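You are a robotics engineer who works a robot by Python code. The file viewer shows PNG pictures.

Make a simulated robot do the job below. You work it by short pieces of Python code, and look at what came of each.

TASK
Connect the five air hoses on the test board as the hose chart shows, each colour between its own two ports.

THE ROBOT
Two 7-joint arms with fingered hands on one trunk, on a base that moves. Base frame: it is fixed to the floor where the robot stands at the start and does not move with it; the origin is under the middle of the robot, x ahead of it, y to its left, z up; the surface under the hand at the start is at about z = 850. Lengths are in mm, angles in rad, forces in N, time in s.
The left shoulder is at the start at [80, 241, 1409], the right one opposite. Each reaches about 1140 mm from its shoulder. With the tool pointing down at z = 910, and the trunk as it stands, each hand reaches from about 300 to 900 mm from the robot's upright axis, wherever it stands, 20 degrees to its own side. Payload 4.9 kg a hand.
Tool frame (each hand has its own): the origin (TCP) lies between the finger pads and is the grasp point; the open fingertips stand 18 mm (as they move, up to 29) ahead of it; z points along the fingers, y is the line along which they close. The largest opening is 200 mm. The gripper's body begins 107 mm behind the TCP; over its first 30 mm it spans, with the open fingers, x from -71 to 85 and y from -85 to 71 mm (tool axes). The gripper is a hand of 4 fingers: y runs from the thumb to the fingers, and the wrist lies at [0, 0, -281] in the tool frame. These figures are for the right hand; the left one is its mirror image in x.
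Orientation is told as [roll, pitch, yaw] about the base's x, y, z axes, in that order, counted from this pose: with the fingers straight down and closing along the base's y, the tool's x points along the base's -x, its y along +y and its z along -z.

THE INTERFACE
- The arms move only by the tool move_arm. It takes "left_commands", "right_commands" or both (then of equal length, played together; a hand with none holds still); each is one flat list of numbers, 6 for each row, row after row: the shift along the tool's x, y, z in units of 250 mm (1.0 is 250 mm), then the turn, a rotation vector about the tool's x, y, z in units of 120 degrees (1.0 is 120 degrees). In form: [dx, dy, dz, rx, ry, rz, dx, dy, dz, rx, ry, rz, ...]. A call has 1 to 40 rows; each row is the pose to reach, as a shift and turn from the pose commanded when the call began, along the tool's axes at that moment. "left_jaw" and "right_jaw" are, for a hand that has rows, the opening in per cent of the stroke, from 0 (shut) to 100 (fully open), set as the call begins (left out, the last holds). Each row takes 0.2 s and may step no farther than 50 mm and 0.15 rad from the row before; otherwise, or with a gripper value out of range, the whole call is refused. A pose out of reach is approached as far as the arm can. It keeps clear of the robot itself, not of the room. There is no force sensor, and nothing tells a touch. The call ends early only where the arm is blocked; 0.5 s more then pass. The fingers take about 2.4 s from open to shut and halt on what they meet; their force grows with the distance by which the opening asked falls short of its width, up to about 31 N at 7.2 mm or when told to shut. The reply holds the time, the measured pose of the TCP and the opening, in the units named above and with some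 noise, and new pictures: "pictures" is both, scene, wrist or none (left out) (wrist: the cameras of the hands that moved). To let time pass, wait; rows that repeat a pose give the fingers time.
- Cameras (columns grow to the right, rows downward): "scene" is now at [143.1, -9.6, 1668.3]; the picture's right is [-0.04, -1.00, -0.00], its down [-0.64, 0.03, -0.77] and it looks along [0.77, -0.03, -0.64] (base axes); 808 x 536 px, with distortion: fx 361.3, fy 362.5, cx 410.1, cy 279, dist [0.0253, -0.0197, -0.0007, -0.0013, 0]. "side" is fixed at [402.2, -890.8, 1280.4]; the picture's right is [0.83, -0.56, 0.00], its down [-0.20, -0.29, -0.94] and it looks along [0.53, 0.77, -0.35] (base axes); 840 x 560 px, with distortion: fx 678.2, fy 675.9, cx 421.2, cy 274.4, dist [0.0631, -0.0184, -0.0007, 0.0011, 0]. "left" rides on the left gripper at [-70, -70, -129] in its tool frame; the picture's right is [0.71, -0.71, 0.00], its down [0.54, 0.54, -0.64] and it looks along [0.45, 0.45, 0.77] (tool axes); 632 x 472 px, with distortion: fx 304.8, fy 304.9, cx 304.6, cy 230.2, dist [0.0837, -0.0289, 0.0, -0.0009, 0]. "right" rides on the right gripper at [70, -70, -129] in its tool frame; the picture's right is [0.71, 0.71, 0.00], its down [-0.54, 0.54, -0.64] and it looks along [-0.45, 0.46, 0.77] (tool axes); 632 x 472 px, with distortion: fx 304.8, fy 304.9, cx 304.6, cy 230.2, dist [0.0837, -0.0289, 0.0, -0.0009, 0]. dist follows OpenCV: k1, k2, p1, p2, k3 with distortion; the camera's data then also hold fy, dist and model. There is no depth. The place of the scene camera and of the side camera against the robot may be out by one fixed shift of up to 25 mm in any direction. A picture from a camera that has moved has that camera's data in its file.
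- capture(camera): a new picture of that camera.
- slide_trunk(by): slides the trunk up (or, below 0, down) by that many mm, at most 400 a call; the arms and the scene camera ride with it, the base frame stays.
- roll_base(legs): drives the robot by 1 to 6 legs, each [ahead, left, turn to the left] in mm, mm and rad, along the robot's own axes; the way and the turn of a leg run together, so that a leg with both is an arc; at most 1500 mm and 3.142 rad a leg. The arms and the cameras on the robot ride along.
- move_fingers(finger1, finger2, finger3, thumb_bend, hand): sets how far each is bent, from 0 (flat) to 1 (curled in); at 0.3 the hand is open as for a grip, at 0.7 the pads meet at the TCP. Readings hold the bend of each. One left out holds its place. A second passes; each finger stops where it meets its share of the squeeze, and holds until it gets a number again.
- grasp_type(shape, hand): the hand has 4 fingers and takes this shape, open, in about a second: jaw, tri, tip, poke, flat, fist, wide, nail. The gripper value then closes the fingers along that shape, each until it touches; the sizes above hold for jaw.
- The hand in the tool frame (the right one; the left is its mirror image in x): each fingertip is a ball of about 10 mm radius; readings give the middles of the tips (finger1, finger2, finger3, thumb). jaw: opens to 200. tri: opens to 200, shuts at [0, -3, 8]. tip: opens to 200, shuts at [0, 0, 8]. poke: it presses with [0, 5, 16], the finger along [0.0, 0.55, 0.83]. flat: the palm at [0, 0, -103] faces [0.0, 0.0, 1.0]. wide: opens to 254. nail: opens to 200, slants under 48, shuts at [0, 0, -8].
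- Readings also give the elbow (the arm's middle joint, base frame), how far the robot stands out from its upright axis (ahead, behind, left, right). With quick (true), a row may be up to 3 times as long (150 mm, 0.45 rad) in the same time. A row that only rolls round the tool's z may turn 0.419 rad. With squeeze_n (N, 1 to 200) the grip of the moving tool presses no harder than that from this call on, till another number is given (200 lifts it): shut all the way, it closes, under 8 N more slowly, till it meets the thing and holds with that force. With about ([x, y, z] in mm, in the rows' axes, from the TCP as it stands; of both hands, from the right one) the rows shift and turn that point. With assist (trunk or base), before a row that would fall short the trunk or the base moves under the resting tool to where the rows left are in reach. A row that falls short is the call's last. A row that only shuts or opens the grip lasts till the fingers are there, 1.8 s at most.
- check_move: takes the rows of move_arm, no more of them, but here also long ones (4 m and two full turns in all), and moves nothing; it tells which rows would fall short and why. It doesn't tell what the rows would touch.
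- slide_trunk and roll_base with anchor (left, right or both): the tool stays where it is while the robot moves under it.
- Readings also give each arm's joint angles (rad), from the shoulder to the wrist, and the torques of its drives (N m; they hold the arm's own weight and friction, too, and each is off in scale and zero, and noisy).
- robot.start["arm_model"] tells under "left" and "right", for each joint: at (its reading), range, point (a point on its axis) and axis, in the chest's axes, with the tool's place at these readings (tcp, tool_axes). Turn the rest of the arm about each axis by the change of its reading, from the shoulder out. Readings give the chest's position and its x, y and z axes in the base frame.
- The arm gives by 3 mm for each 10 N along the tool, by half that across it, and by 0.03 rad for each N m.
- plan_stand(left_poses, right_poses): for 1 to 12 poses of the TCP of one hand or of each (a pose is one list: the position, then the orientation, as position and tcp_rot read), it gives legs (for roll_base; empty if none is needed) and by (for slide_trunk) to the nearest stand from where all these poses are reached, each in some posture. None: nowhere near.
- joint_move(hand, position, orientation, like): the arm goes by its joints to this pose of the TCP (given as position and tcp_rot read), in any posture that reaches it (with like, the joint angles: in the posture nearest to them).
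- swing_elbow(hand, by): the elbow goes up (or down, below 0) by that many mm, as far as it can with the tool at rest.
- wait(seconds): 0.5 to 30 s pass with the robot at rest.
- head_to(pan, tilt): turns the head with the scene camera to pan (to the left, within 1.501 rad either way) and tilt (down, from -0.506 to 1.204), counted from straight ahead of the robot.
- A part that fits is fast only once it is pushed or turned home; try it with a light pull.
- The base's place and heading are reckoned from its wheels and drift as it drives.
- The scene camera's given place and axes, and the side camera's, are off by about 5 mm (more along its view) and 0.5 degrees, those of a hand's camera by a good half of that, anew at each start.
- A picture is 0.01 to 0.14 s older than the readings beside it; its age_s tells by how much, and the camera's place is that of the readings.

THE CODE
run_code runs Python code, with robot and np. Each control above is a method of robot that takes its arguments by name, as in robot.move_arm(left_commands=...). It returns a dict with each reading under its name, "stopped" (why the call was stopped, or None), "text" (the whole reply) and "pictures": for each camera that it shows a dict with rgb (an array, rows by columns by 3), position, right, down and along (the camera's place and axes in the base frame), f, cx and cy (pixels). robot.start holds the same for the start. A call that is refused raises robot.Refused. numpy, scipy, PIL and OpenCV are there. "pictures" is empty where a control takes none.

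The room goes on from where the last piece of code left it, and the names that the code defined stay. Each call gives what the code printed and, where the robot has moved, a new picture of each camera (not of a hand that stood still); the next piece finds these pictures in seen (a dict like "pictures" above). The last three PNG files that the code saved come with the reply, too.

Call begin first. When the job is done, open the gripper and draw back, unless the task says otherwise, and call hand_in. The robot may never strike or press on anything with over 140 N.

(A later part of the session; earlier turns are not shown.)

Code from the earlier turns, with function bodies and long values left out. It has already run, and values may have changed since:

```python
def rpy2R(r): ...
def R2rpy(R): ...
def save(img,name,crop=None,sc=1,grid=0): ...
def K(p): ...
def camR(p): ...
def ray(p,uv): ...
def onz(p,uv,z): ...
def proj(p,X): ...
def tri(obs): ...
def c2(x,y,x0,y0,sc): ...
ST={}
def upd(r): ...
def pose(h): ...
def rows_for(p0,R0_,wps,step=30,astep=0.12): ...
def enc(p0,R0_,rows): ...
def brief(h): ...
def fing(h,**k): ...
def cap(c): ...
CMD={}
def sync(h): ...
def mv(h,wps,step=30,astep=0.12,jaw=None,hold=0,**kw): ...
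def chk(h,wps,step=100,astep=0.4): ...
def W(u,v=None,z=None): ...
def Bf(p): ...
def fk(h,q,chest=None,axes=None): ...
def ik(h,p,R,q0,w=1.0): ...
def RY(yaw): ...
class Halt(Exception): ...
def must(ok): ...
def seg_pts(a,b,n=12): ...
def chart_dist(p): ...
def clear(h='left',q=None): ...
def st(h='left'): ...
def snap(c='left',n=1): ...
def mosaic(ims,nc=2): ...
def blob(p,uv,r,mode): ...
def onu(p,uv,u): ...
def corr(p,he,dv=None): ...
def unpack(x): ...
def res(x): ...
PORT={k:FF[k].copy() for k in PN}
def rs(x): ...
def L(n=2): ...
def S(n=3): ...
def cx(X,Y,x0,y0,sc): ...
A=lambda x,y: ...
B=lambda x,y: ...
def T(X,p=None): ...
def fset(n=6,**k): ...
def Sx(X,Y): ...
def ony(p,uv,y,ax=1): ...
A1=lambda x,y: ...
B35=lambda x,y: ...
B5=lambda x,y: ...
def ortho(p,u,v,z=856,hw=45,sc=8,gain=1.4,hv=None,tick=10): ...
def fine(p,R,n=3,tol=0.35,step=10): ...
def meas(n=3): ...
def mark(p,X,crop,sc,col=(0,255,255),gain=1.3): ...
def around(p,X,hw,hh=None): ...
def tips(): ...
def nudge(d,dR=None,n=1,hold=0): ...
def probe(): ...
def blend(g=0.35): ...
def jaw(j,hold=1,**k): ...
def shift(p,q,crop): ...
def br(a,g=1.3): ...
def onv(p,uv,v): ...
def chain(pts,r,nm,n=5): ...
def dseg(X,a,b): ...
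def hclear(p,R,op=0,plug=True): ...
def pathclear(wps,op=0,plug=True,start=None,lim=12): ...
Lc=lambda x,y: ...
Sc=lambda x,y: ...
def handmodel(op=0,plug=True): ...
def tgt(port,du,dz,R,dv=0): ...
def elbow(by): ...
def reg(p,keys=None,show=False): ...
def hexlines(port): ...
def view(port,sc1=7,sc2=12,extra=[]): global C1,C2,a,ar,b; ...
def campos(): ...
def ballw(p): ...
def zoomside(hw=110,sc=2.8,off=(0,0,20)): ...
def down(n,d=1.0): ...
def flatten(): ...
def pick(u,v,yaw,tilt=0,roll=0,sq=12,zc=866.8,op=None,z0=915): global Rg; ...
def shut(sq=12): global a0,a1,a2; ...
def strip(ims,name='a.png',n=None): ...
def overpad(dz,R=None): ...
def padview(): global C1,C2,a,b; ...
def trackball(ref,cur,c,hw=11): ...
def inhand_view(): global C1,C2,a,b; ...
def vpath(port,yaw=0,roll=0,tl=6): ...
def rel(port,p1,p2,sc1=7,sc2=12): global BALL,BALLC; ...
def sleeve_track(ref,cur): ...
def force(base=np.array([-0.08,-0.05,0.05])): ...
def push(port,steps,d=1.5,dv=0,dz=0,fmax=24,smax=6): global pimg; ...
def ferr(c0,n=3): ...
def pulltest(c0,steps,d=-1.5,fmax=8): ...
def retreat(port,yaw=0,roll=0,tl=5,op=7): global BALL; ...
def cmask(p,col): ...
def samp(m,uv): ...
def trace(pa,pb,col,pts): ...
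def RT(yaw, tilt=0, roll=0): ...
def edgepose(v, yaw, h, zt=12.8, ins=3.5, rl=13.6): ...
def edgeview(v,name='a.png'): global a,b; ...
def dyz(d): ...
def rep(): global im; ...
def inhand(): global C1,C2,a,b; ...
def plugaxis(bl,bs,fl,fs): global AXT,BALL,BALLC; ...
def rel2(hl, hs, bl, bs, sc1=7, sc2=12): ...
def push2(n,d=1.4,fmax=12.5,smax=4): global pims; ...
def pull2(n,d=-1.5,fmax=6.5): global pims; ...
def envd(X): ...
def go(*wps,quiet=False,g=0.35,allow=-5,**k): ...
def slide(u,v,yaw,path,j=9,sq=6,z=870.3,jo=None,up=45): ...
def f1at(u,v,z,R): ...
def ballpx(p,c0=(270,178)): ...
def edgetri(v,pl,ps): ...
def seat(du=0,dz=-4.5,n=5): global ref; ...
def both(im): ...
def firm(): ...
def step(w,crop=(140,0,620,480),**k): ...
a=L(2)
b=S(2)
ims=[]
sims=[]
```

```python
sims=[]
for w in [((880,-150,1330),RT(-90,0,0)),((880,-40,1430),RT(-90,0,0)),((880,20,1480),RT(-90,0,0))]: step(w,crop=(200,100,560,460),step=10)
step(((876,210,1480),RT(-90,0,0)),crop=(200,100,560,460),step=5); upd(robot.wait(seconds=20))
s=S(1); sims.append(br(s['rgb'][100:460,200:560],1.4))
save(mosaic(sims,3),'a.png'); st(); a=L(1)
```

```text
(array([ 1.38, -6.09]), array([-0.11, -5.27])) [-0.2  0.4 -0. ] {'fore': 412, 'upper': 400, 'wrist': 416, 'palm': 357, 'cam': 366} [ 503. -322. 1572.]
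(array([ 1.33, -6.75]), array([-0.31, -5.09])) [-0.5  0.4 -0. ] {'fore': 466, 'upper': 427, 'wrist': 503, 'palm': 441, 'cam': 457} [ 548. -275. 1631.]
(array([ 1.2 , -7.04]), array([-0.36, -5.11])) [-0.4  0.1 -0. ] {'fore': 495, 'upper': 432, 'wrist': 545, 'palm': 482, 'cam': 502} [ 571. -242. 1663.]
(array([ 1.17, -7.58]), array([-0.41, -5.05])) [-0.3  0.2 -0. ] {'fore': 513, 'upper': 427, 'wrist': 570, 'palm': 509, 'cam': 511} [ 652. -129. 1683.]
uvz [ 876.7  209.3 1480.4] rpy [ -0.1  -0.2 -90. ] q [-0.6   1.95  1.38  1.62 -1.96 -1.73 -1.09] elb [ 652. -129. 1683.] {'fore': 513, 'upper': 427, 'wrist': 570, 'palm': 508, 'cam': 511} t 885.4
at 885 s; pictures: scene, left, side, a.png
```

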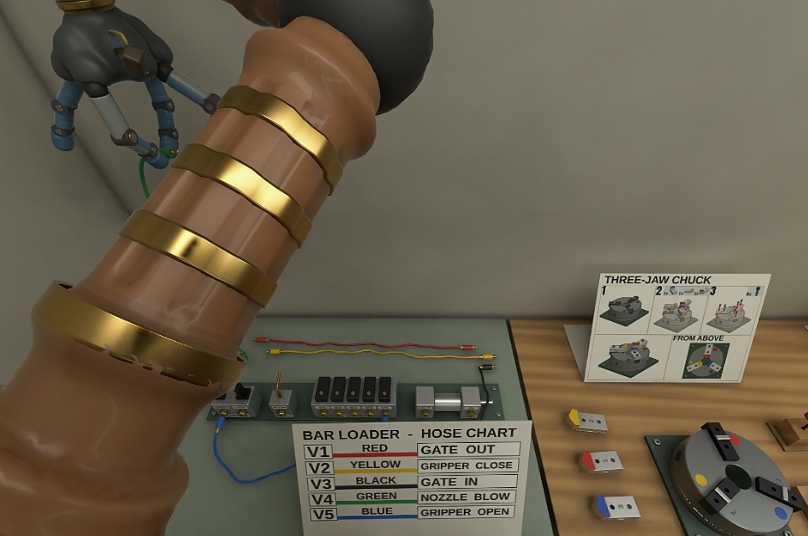

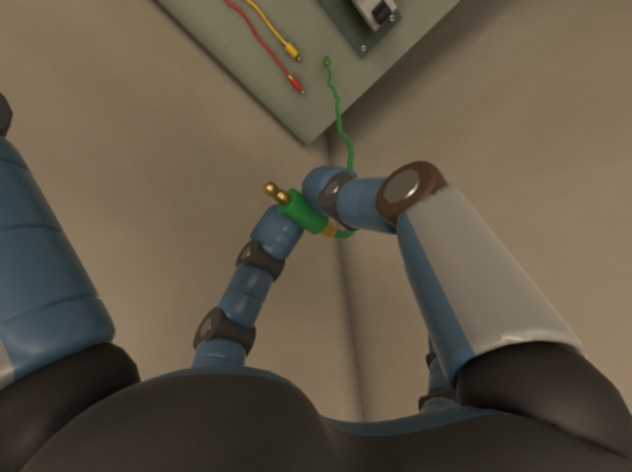

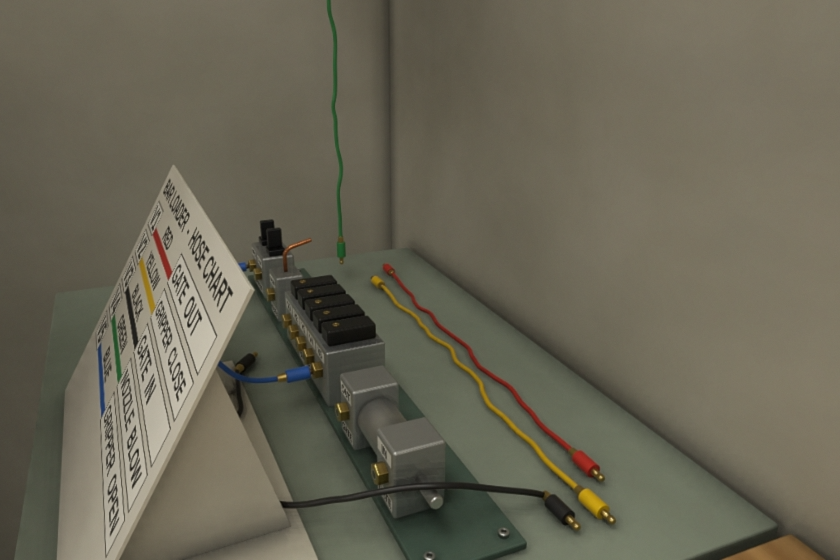

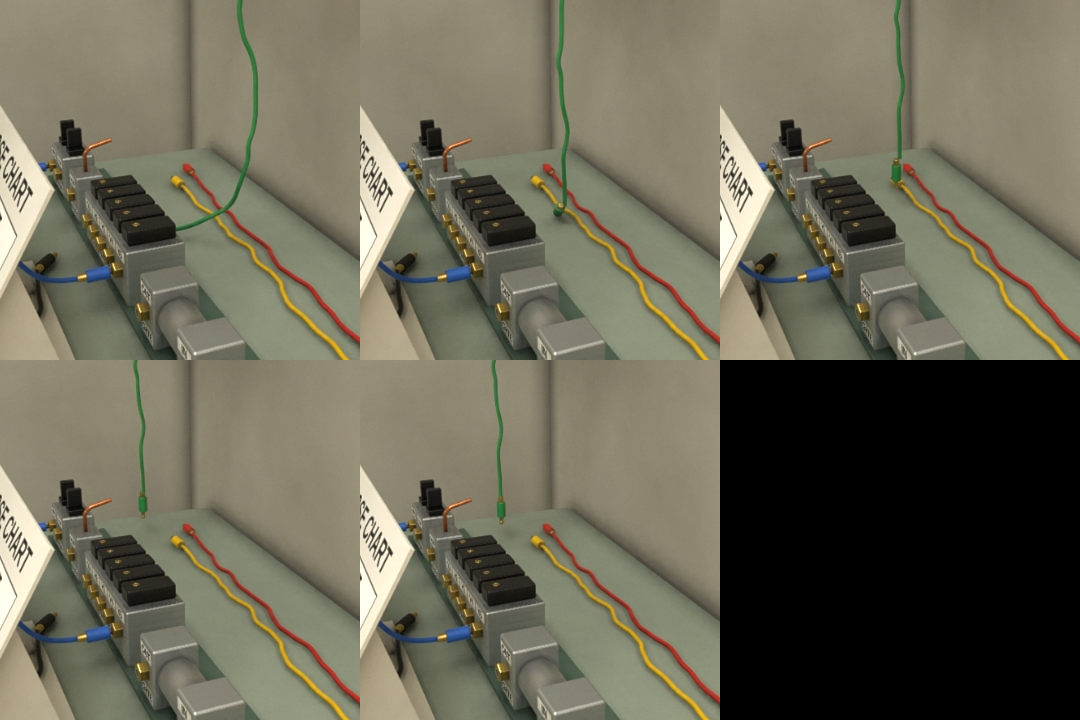

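```python
sims=[]; R9=RT(-90,0,0)
go(((876,205,1452),R9),step=8,quiet=True)
for w in [(876,140,1444),(876,80,1428),(876,10,1400),(876,-70,1352),(876,-150,1282),(875,-215,1195),(868,-255,1100)]: step((w,R9),crop=(200,100,560,460),step=12)
save(mosaic(sims,4),'a.png'); st()
```

```text
(array([ 1.15, -7.94]), array([-0.6 , -5.08])) [-0.4  0.  -0. ] {'fore': 488, 'upper': 421, 'wrist': 522, 'palm': 460, 'cam': 468} [ 624. -186. 1657.]
(array([ 1.06, -8.24]), array([-0.58, -5.11])) [-0.3  0.1 -0. ] {'fore': 474, 'upper': 420, 'wrist': 498, 'palm': 437, 'cam': 450} [ 599. -223. 1646.]
(array([ 1.12, -8.27]), array([-0.56, -5.12])) [-0.5 -0.1 -0. ] {'fore': 456, 'upper': 418, 'wrist': 473, 'palm': 411, 'cam': 426} [ 567. -262. 1624.]
(array([ 1.23, -7.8 ]), array([-0.48, -5.2 ])) [-0.5 -0.  -0. ] {'fore': 430, 'upper': 410, 'wrist': 432, 'palm': 372, 'cam': 383} [ 532. -301. 1592.]
(array([ 1.13, -7.77]), array([-0.44, -5.24])) [-0.7 -0.2 -0. ] {'fore': 387, 'upper': 383, 'wrist': 377, 'palm': 318, 'cam': 324} [ 499. -323. 1551.]
(array([ 1.19, -7.94]), array([-0.38, -5.35])) [0.2 0.2 0. ] {'fore': 324, 'upper': 343, 'wrist': 310, 'palm': 255, 'cam': 252} [ 479. -338. 1501.]
(array([ 0.64, -8.33]), array([-0.43, -5.28])) [-0.2  0.8 -0. ] {'fore': 251, 'upper': 300, 'wrist': 247, 'palm': 200, 'cam': 185} [ 465. -340. 1451.]
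uvz [ 867.4 -254.2 1098.8] rpy [  0.2   0.1 -89.9] q [-1.25  1.46  1.73  1.56 -1.46 -1.4  -0.32] elb [ 465. -340. 1451.] {'fore': 251, 'upper': 300, 'wrist': 247, 'palm': 200, 'cam': 185} t 902.4
at 903 s; pictures: scene, left, side, a.png
```

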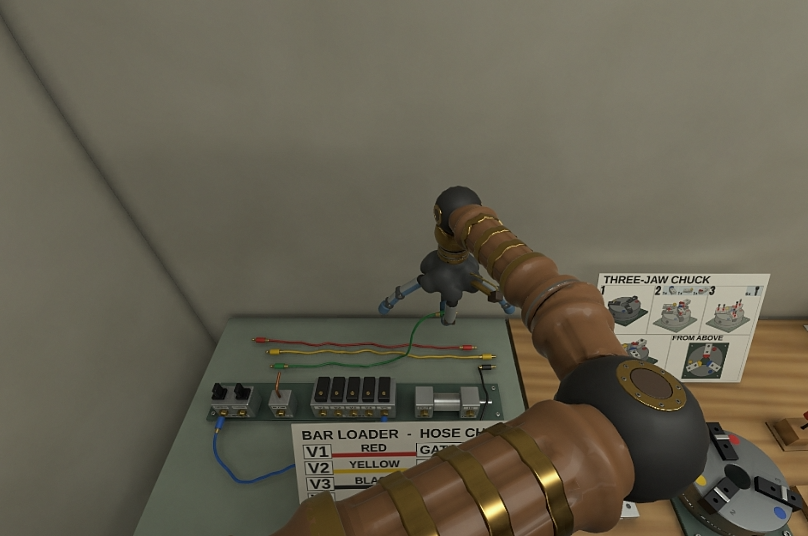

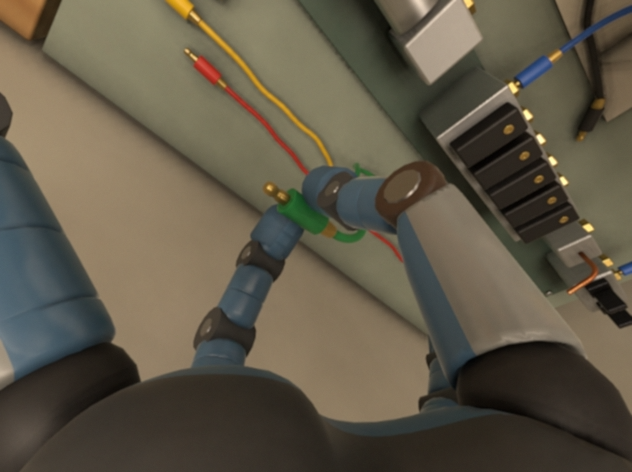

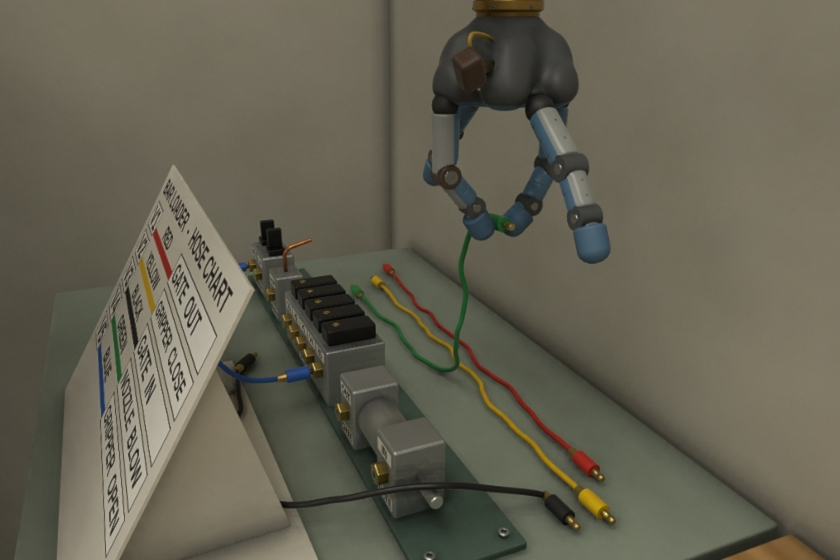

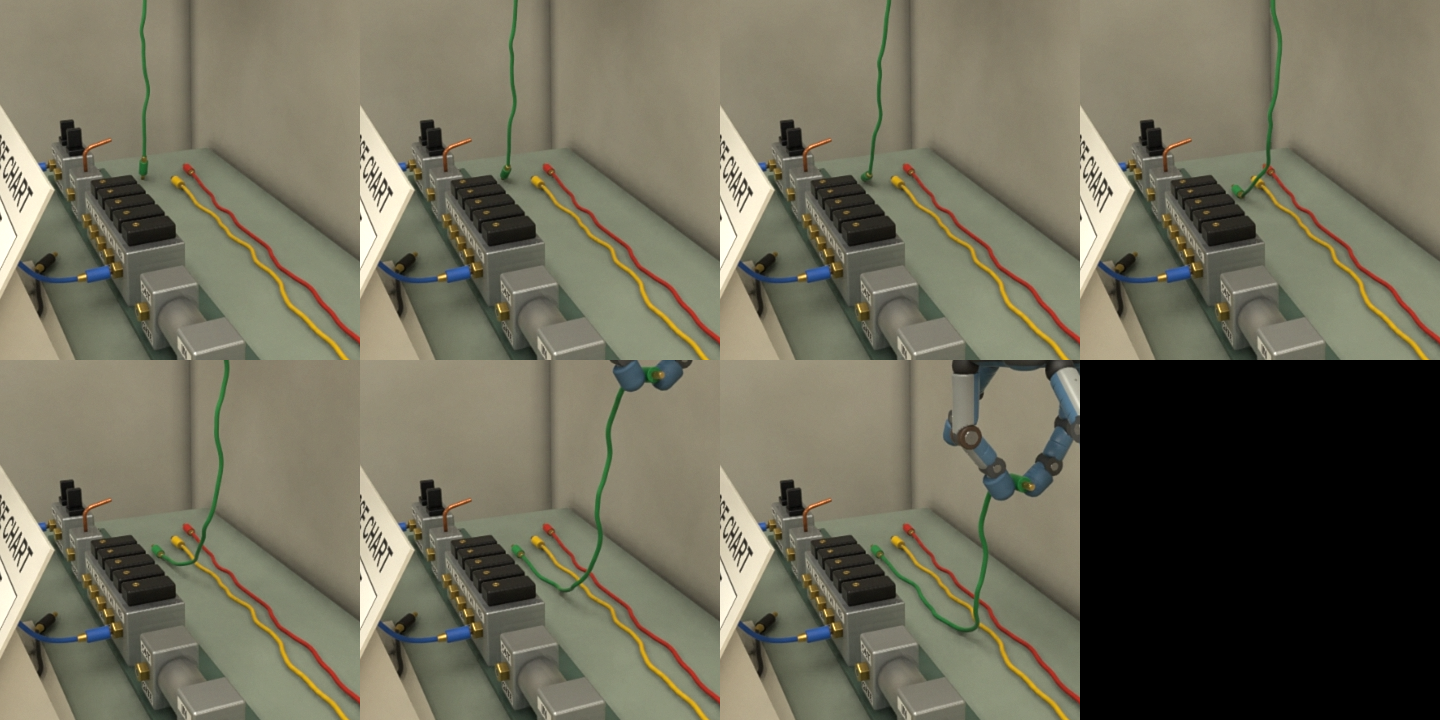

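```python
sims=[]
pw=[((830,-120,1280),R9),((700,10,1320),R9),((705,15,1150),RT(-85,0,0)),((730,15,1040),RT(-60,0,0)),((750,-20,1005),RT(-20,0,0)),((745,-60,995),RT(0,0,0))]
print(pathclear(pw,lim=25))
for w in pw: step(w,crop=(160,80,520,440),step=14)
save(mosaic(sims,3),'b.png'); st(); inhand()
```

```text
[ 830 -120 1280] {}
[ 700   10 1320] {}
[ 705   15 1150] {}
[ 730   15 1040] {}
[ 750  -20 1005] {}
[745 -60 995] {'f3-ribL': -2.6}
-2.619698668312445
(array([ 1.13, -8.4 ]), array([-0.41, -5.4 ])) [-0.3  0.2 -0. ] {'fore': 387, 'upper': 390, 'wrist': 347, 'palm': 287, 'cam': 299} [ 475. -337. 1555.]
(array([ 1.27, -9.07]), array([-0.61, -5.31])) [-0.8  0.4 -0. ] {'fore': 425, 'upper': 421, 'wrist': 332, 'palm': 266, 'cam': 305} [ 477. -334. 1588.]
(array([ 0.65, -9.04]), array([-0.52, -5.6 ])) [-0.3 -0.1  0. ] {'fore': 275, 'upper': 326, 'wrist': 173, 'palm': 110, 'cam': 138} [ 488. -332. 1487.]
(array([ 0.05, -9.8 ]), array([-0.09, -5.69])) [0.5 0.3 0. ] {'fore': 181, 'upper': 271, 'wrist': 99, 'palm': 51, 'cam': 75} [ 508. -316. 1437.]
(array([ 0.11, -9.93]), array([-0.81, -5.53])) [ 0.3 -0.1  0. ] {'fore': 162, 'upper': 287, 'wrist': 99, 'palm': 60, 'cam': 149} [ 514. -314. 1457.]
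(array([ -0.45, -11.12]), array([-0.86, -5.5 ])) [-0.2  0.2 -0. ] {'fore': 150, 'upper': 308, 'wrist': 89, 'palm': 53, 'cam': 170} [ 495. -326. 1473.]
uvz [744.7 -60.1 996.1] rpy [ 0.1 -0.4  0. ] q [-1.17  1.53  2.12  2.02 -1.26 -1.1   0.62] elb [ 495. -326. 1473.] {'fore': 150, 'upper': 308, 'wrist': 89, 'palm': 53, 'cam': 170} t 919.1
(293, 253, 343, 303)
at 919 s; pictures: scene, left, side, b.png, a.png
```

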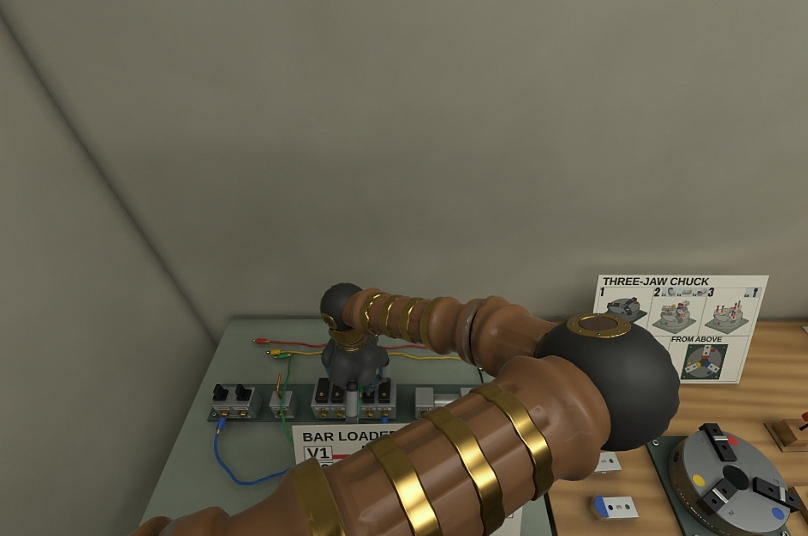

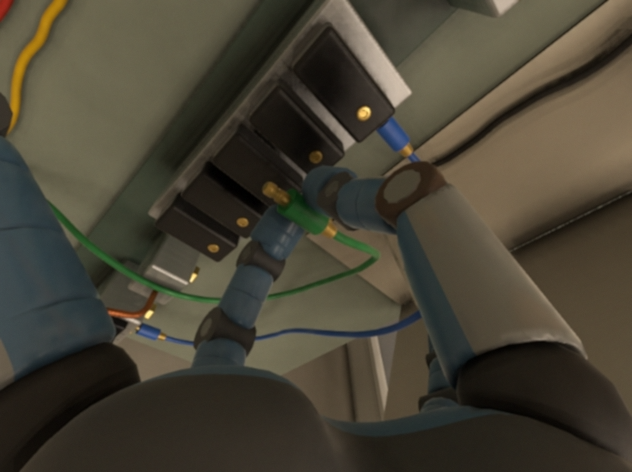

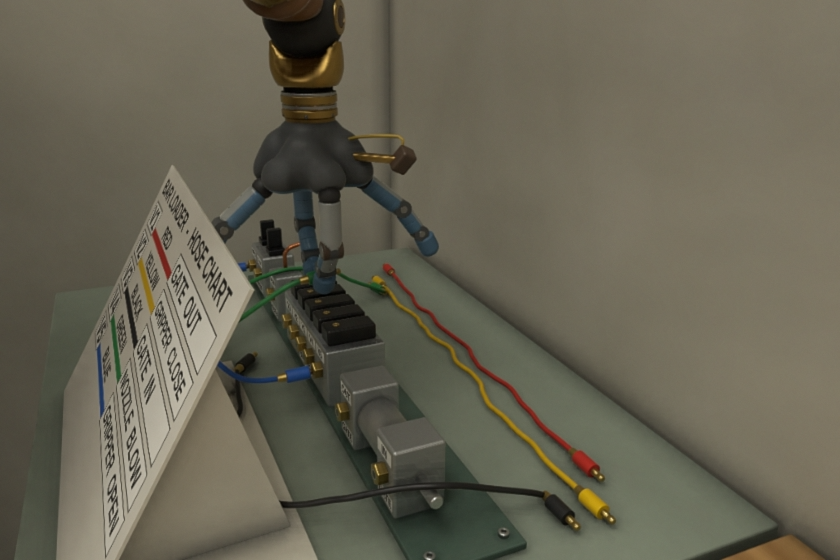

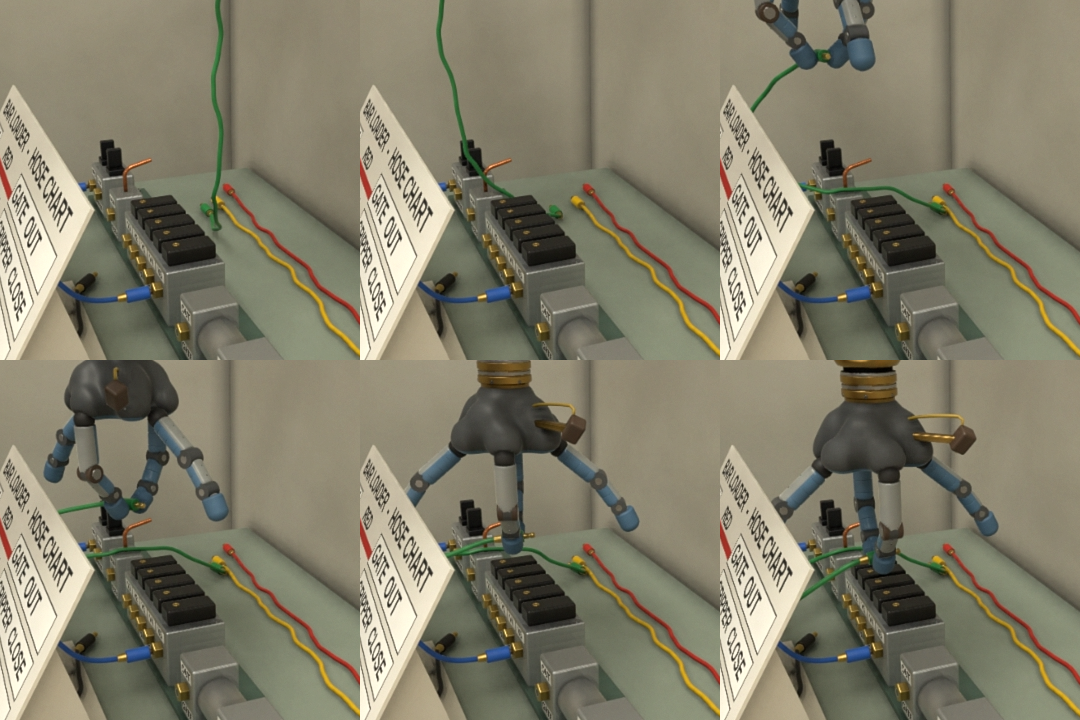

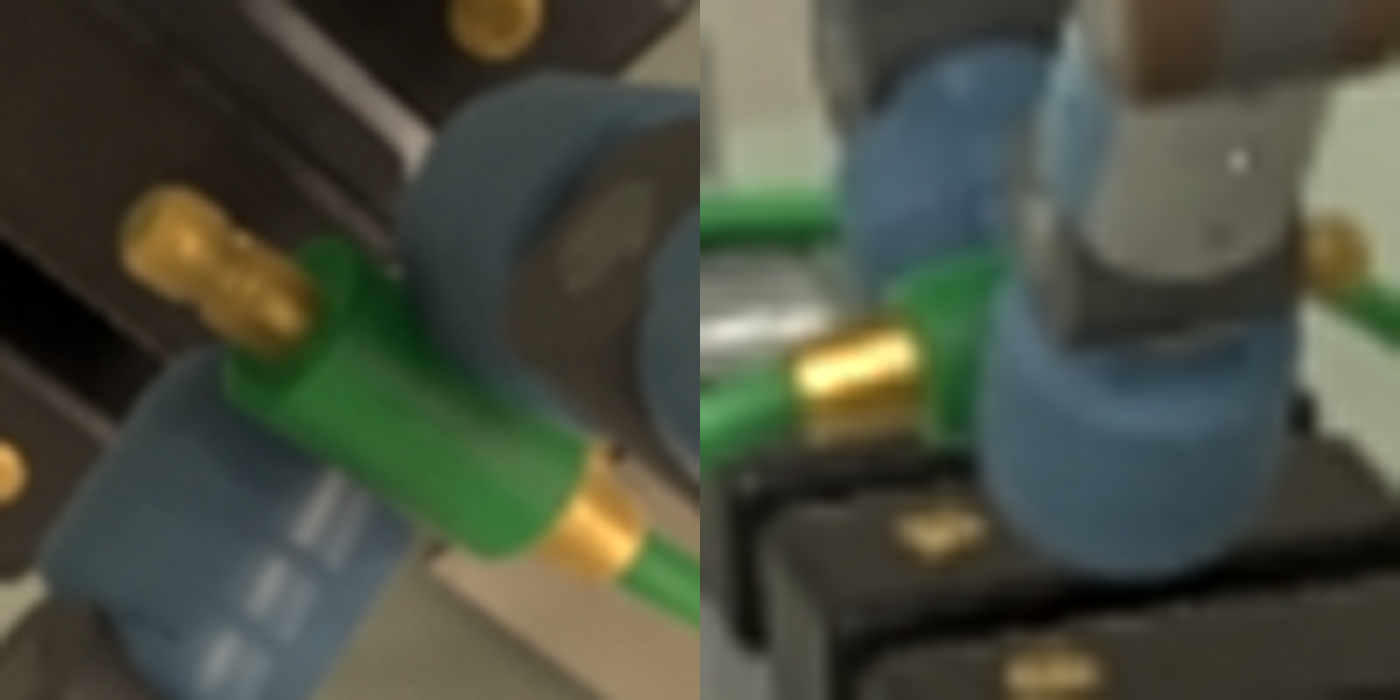

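```python
plugaxis((176,240),(1330,254),(592,518),(857,376)); print(ST['left_fingertips'])
```

```text
[-23.71   0.65   0.97] [0.6, 0.6]
[18.58 -1.54  3.93] [0.8, 0.8]
len 42.5
pitch(up+) 4.0 yaw(+y) 3.0
[[-140.2, 0.8, -10.1], [-0.4, 13.0, 6.5], [139.4, -0.3, -9.8], [-0.1, -12.9, 6.6]]
at 919 s; pictures: none, as the robot has not moved
```

```python
DONE=['V5','OPEN']
_envd1=envd
def envd(X):
    D=_envd1(X)
    for k in DONE:
        p=Bf(PORT[k]); D['nb'+k]=np.minimum(dseg(X,p+[-9,0,0],p+[-26,0,0])-7,dseg(X,p+[-31,0,0],p+[-42,0,0])-4)
    return D
def scan(port,yaws,rolls,tl,op=-1,dus=(-6,8)):
    for y in yaws:
        for r in rolls:
            o={}
            for du in dus:
                p,R=tgt(port,du,0,RT(y,tl,r))
                for k,d in hclear(W(p),R,op,False).items(): o[k]=min(o.get(k,99),d)
            print(y,r,{k:round(float(d),1) for k,d in sorted(o.items(),key=lambda t:t[1]) if d<6})
scan('V4',(-2,0,1),(0,3,6,9),-4)
```

```text
-2 0 {'f1-sol': -4.0, 'pinch-nbV5': -0.9, 'f1-valve': 3.5, 'f3-ribL': 4.7}
-2 3 {'f1-sol': -4.0, 'pinch-nbV5': 0.4, 'f3-ribL': 0.9, 'f1-valve': 3.5}
-2 6 {'f1-sol': -4.1, 'f3-ribL': -3.6, 'pinch-nbV5': 1.3, 'f1-valve': 3.5}
-2 9 {'f3-ribL': -8.1, 'f1-sol': -4.3, 'pinch-nbV5': 2.3, 'f1-valve': 3.4}
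0 0 {'f1-sol': -4.0, 'pinch-nbV5': -1.4, 'f1-valve': 3.5}
0 3 {'f1-sol': -4.0, 'pinch-nbV5': -0.3, 'f1-valve': 3.5, 'f3-ribL': 4.7}
0 6 {'f1-sol': -4.2, 'f3-ribL': 0.2, 'pinch-nbV5': 0.6, 'f1-valve': 3.4}
0 9 {'f1-sol': -4.5, 'f3-ribL': -4.4, 'pinch-nbV5': 1.6, 'f1-valve': 3.3}
1 0 {'f1-sol': -4.0, 'pinch-nbV5': -1.7, 'f1-valve': 3.5}
1 3 {'f1-sol': -4.1, 'pinch-nbV5': -0.7, 'f1-valve': 3.5}
1 6 {'f1-sol': -4.3, 'pinch-nbV5': 0.3, 'f3-ribL': 2.1, 'f1-valve': 3.4}
1 9 {'f1-sol': -4.6, 'f3-ribL': -2.5, 'pinch-nbV5': 1.3, 'f1-valve': 3.2}
at 919 s; pictures: none, as the robot has not moved
```

```python
def vp(port,R):
    return [tgt(port,du,dz,R) for du,dz in ((45,90),(30,78),(16,68),(9,54),(5,38),(-1,27),(-5.5,14),(-5.5,5),(-5.5,0))]
Ri=RT(-1,-3.5,4); pth=vp('V4',Ri); print(pathclear(pth,op=-1,lim=5))
```

```text
[738.9 -73.6 988.1] {'f3-ribL': 1.0}
[723.9 -73.6 976.1] {'f3-ribL': 4.9}
[709.9 -73.6 966.1] {'f3-ribL': 3.6}
[702.9 -73.6 952.1] {'f3-ribL': 3.0, 'nip-sol': 4.8}
[698.9 -73.6 936.1] {'f3-ribL': 2.5}
[692.9 -73.6 925.1] {'f3-ribL': 1.9}
[688.4 -73.6 912.1] {'f3-ribL': 1.9, 'f1-sol': 3.8}
[688.4 -73.6 903.1] {'f1-sol': -1.2, 'f3-ribL': 1.4, 'pinch-nbV5': 3.2}
[688.4 -73.6 898.1] {'f1-sol': -3.7, 'pinch-nbV5': 0.5, 'f3-ribL': 1.3, 'f1-valve': 4.2}
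-3.7133751153840535
at 919 s; pictures: none, as the robot has not moved
```

```python
for w in pth[:-1]:
    go(w,step=6,quiet=True); print(Bf(pose('left')[0]).round(1),force(),ST['left_fingertips'][0],ST['left_fingertips'][2])
st(); view('V4'); save(br(a['rgb'],1.4),'b.png',sc=1.5)
```

```text
[740.  -74.2 988.3] [-1.2  0.1  0.1] [-140.2, 0.8, -10.1] [139.4, -0.3, -9.8]
[724.  -72.9 976.2] [-0.9 -0.4  0.1] [-140.2, 0.8, -10.1] [139.4, -0.3, -9.8]
[710.8 -74.  965.3] [-0.4 -0.2  0. ] [-140.2, 0.8, -10.1] [139.4, -0.3, -9.8]
[702.4 -74.3 952.1] [-0.9 -0.5  0.1] [-140.2, 0.8, -10.1] [139.4, -0.3, -9.8]
[699.5 -73.9 936.1] [-0.9 -0.3  0.1] [-140.2, 0.8, -10.1] [139.4, -0.3, -9.8]
[693.  -73.4 923.6] [-0.1 -0.5  0. ] [-140.2, 0.8, -10.1] [139.4, -0.3, -9.8]
[689.9 -73.5 912. ] [-0.9 -0.5  0.1] [-140.2, 0.8, -10.1] [139.4, -0.3, -9.8]
[688.2 -73.9 905.5] [-0.6 -0.4  0.1] [-140.2, 0.8, -10.1] [139.4, -0.3, -9.8]
uvz [688.2 -73.9 905.5] rpy [-4.2  3.4 -1.4] q [-1.15  1.42  2.29  1.97 -1.1  -1.09  0.53] elb [ 499. -320. 1423.] {'fore': 58, 'upper': 260, 'wrist': 42, 'palm': 40, 'cam': 145} t 928.2
reg ['D3', 'D4', 'D5'] shift [ 1.   -0.52  0.6 ] [-0.3 -1.4  0.4] res [-0.3  0.2  0.3 -0.3 -0.   0.1]
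(221, 138, 317, 234) (269, 330, 325, 386)
at 929 s; pictures: scene, left, side, a.png, b.png
```

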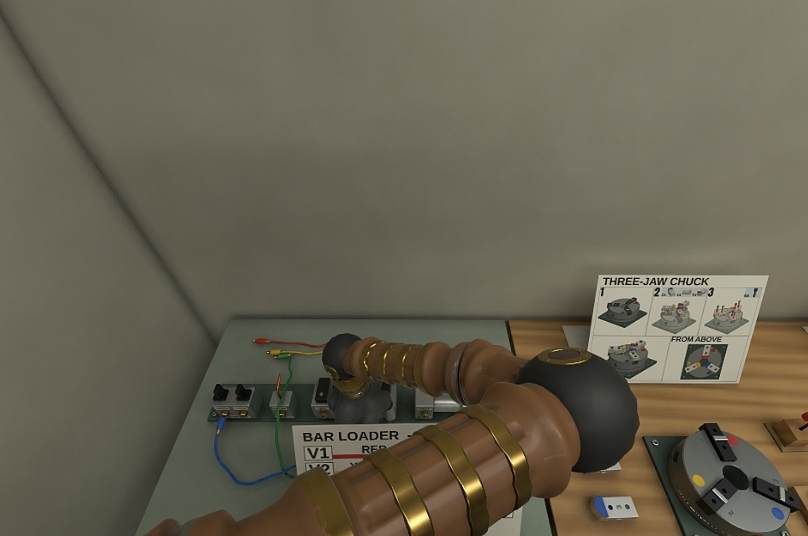

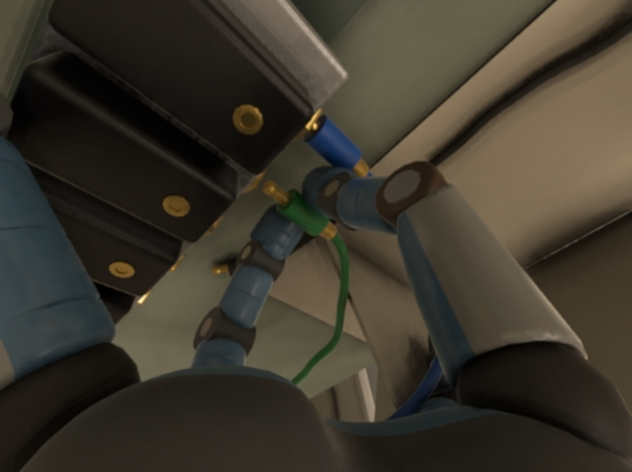

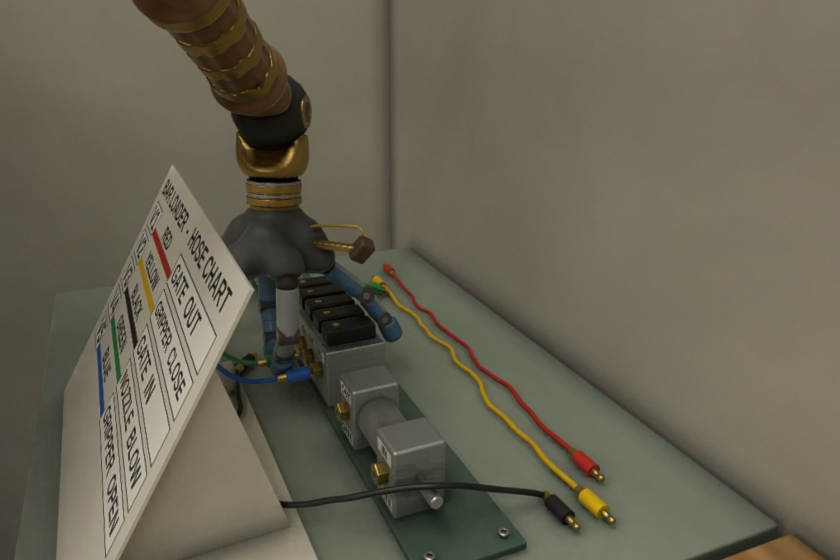

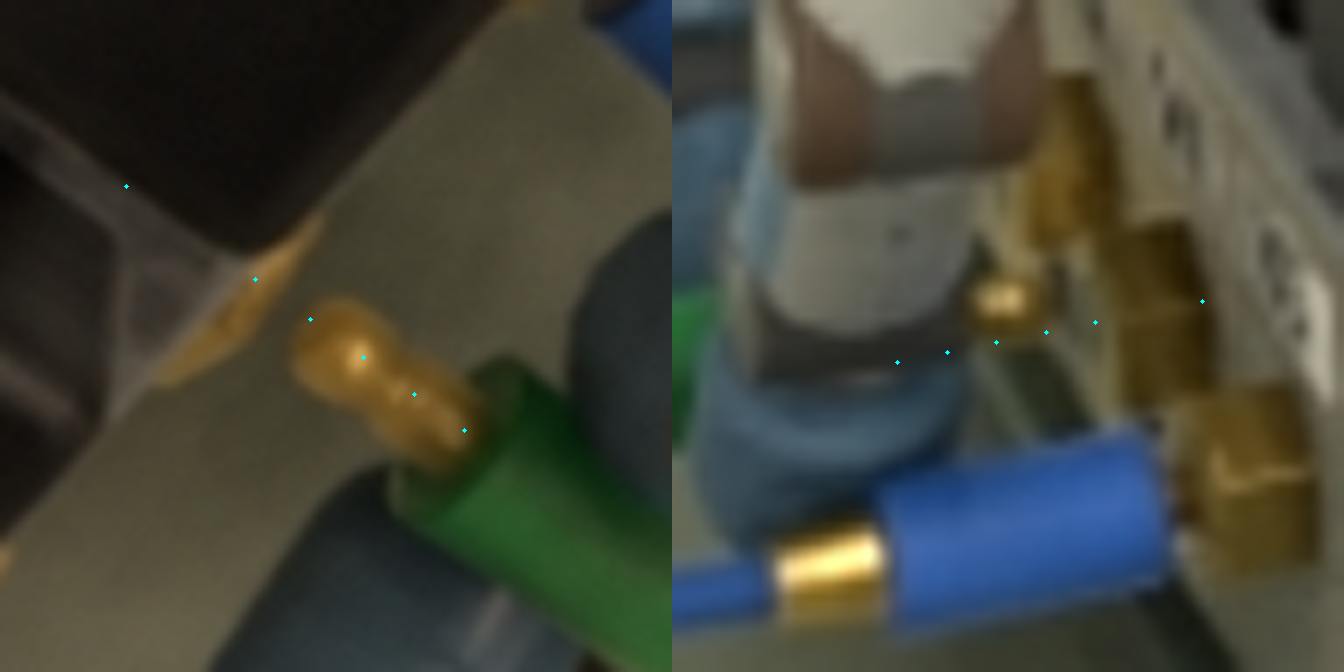

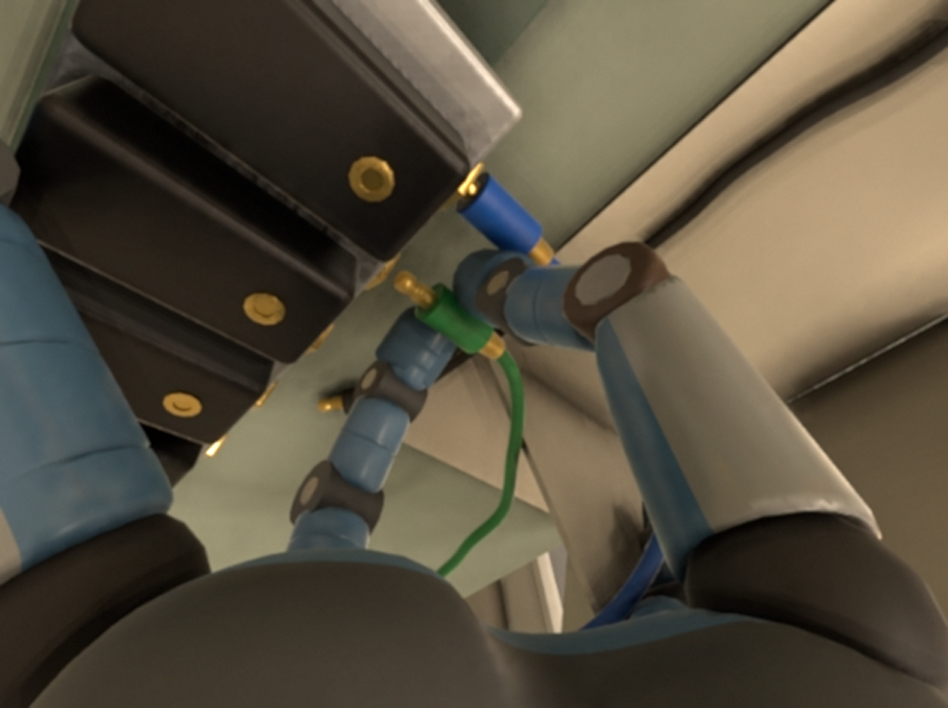

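```python
d=rel('V4',(344,352),(1005,303)); print(Bf(CMD['left'][0]),ST['left_joint torques'])
nudge((-5-d[0],-d[1],-d[2]),n=2,hold=2); print(force(),Bf(pose('left')[0]),Bf(CMD['left'][0]),ST['left_joint torques'],ST['left_fingertips'])
view('V4')
```

```text
rel [-7.39 -0.95  3.22] [1.0, 1.0] tool [-23.6    0.95   2.37]
[688.347 -73.663 903.913] [-1.02, 25.23, -9.07, 3.19, -0.17, -0.23, -0.02]
[-0.8 -0.4  0.1] [689.838 -73.085 899.9  ] [690.738 -72.717 900.694] [-1.19, 26.36, -9.05, 2.85, -0.19, -0.26, 0.02] [[-140.2, 0.8, -10.1], [-0.4, 13.0, 6.5], [139.4, -0.3, -9.8], [-0.1, -12.9, 6.6]]
reg ['D3', 'D4', 'D5'] shift [-0.07 -0.26 -0.02] [-0.4 -0.4 -0. ] res [-0.2  0.2  0.4 -0.4 -0.1  0.1]
(226, 144, 322, 240) (269, 330, 325, 386)
at 930 s; pictures: scene, left, side, a.png
```

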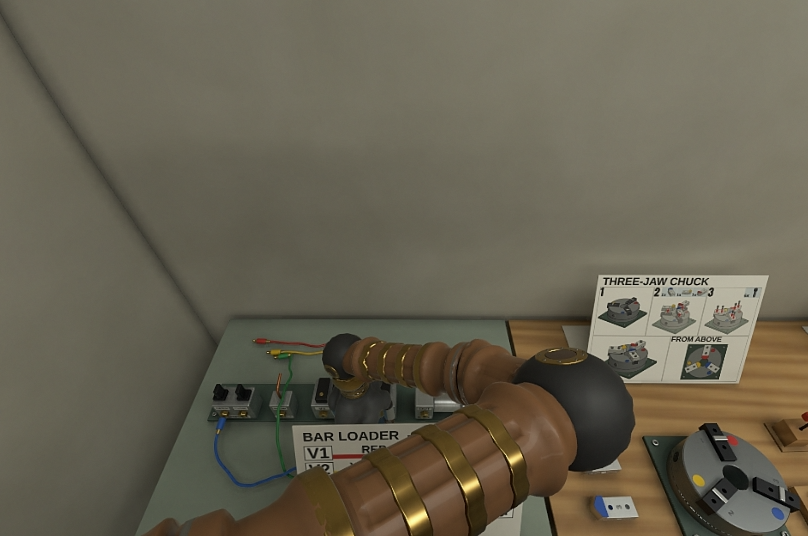

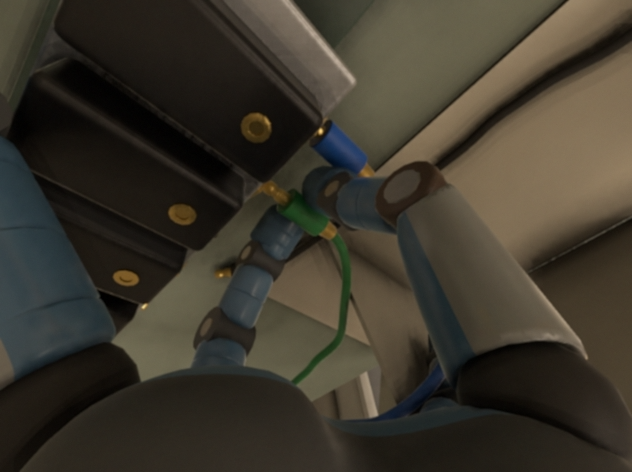

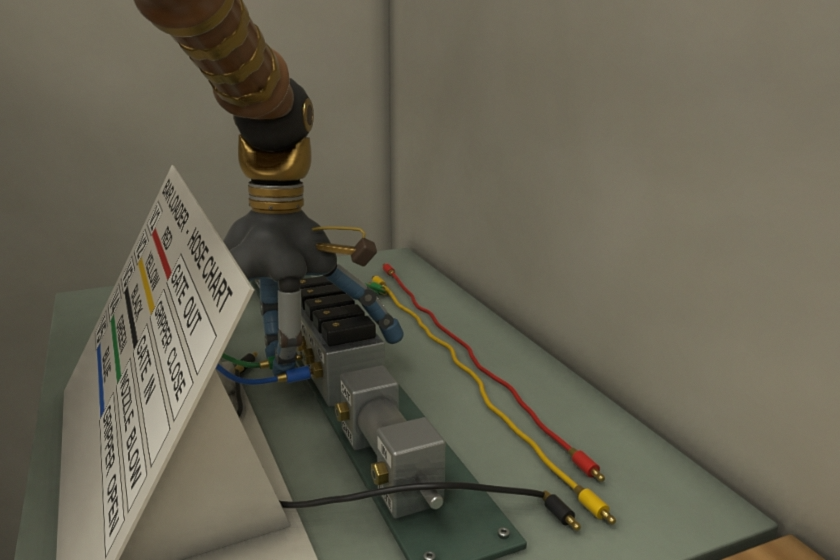

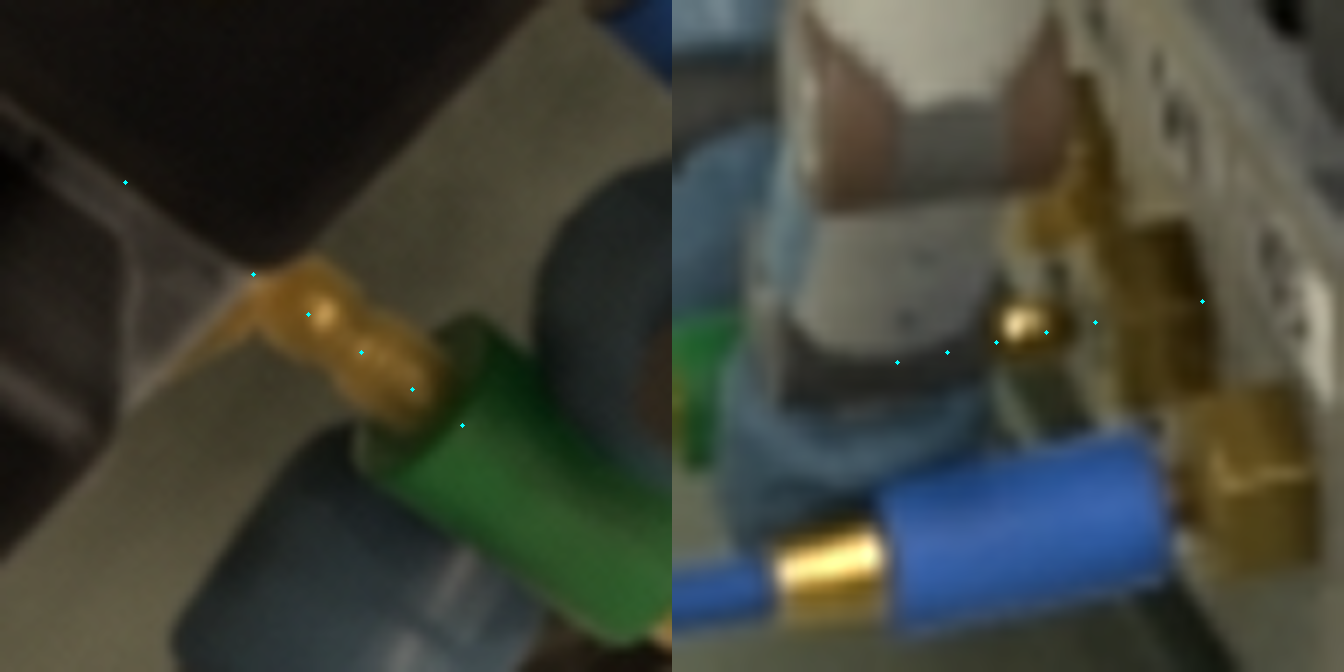

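```python
d=rel('V4',(309,311),(1030,328))
nudge((0,-0.7*d[1],-0.7*d[2]),hold=1)
REF=a; PUSH=[d[0]]
def push3(port,n,d=1.4,fmax=11.5,smax=4,keys=None):
    global pims
    pims=[]
    for i in range(n):
        nudge((d,0,0),hold=1); im=L(1); pims.append(im); p=reg(im,keys); PUSH[0]+=d; sl=sleeve_track(REF,im); f=force(); bw=ballw(p)-Bf(PORT[port])
        print('cmd %.1f'%PUSH[0],'hand',bw.round(1),'plug %.1f'%(bw[0]-0.53*(sl@[.75,.66])),'slip',sl,'F',f)
        if not np.linalg.norm(sl)<smax: print('slip!'); break
        if f[0]*np.sign(d)>fmax: print('force'); break
push3('V4',9); view('V4'); strip([REF]+pims[2:],'b.png',4)
```

```text
rel [-5.07 -0.07 -0.4 ] [0.9, 0.9] tool [-23.42   1.22   2.76]
cmd -3.7 hand [-3.3  0.  -0.8] plug -3.4 slip [0.01 0.  ] F [-1.1 -0.5  0.1]
cmd -2.3 hand [-2.2 -0.2 -0.1] plug -2.2 slip [ 0.04 -0.01] F [-1.  -0.8  0.1]
cmd -0.9 hand [-0.8 -0.5  0.5] plug -0.9 slip [0.14 0.03] F [ 0.5 -0.5  0. ]
cmd 0.5 hand [ 0.6 -0.6  0.4] plug 0.2 slip [0.56 0.55] F [ 0.4 -0.8  0. ]
cmd 1.9 hand [ 0.9 -0.5  0.4] plug 0.4 slip [0.59 0.7 ] F [ 1.1 -1.   0. ]
cmd 3.3 hand [ 1.8 -0.1 -0.4] plug 1.0 slip [1.13 1.04] F [ 2.9  0.  -0.2]
cmd 4.7 hand [ 2.9 -0.5 -0.1] plug 2.0 slip [1.32 1.14] F [ 3.6  0.5 -0.3]
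cmd 6.1 hand [ 5.   0.2 -0.8] plug 4.1 slip [1.08 1.39] F [ 3.2  0.4 -0.2]
cmd 7.5 hand [ 6.  -0.7 -0. ] plug 4.9 slip [1.32 1.43] F [ 4.5  0.5 -0.3]
reg ['D3', 'D4'] shift [ 0.66 -1.09  0.29] [ 0.  -0.4  0.2] res [-0.2  0.1  0.2 -0.1]
(241, 156, 337, 252) (269, 330, 325, 386)
at 936 s; pictures: scene, left, side, a.png, b.png
```

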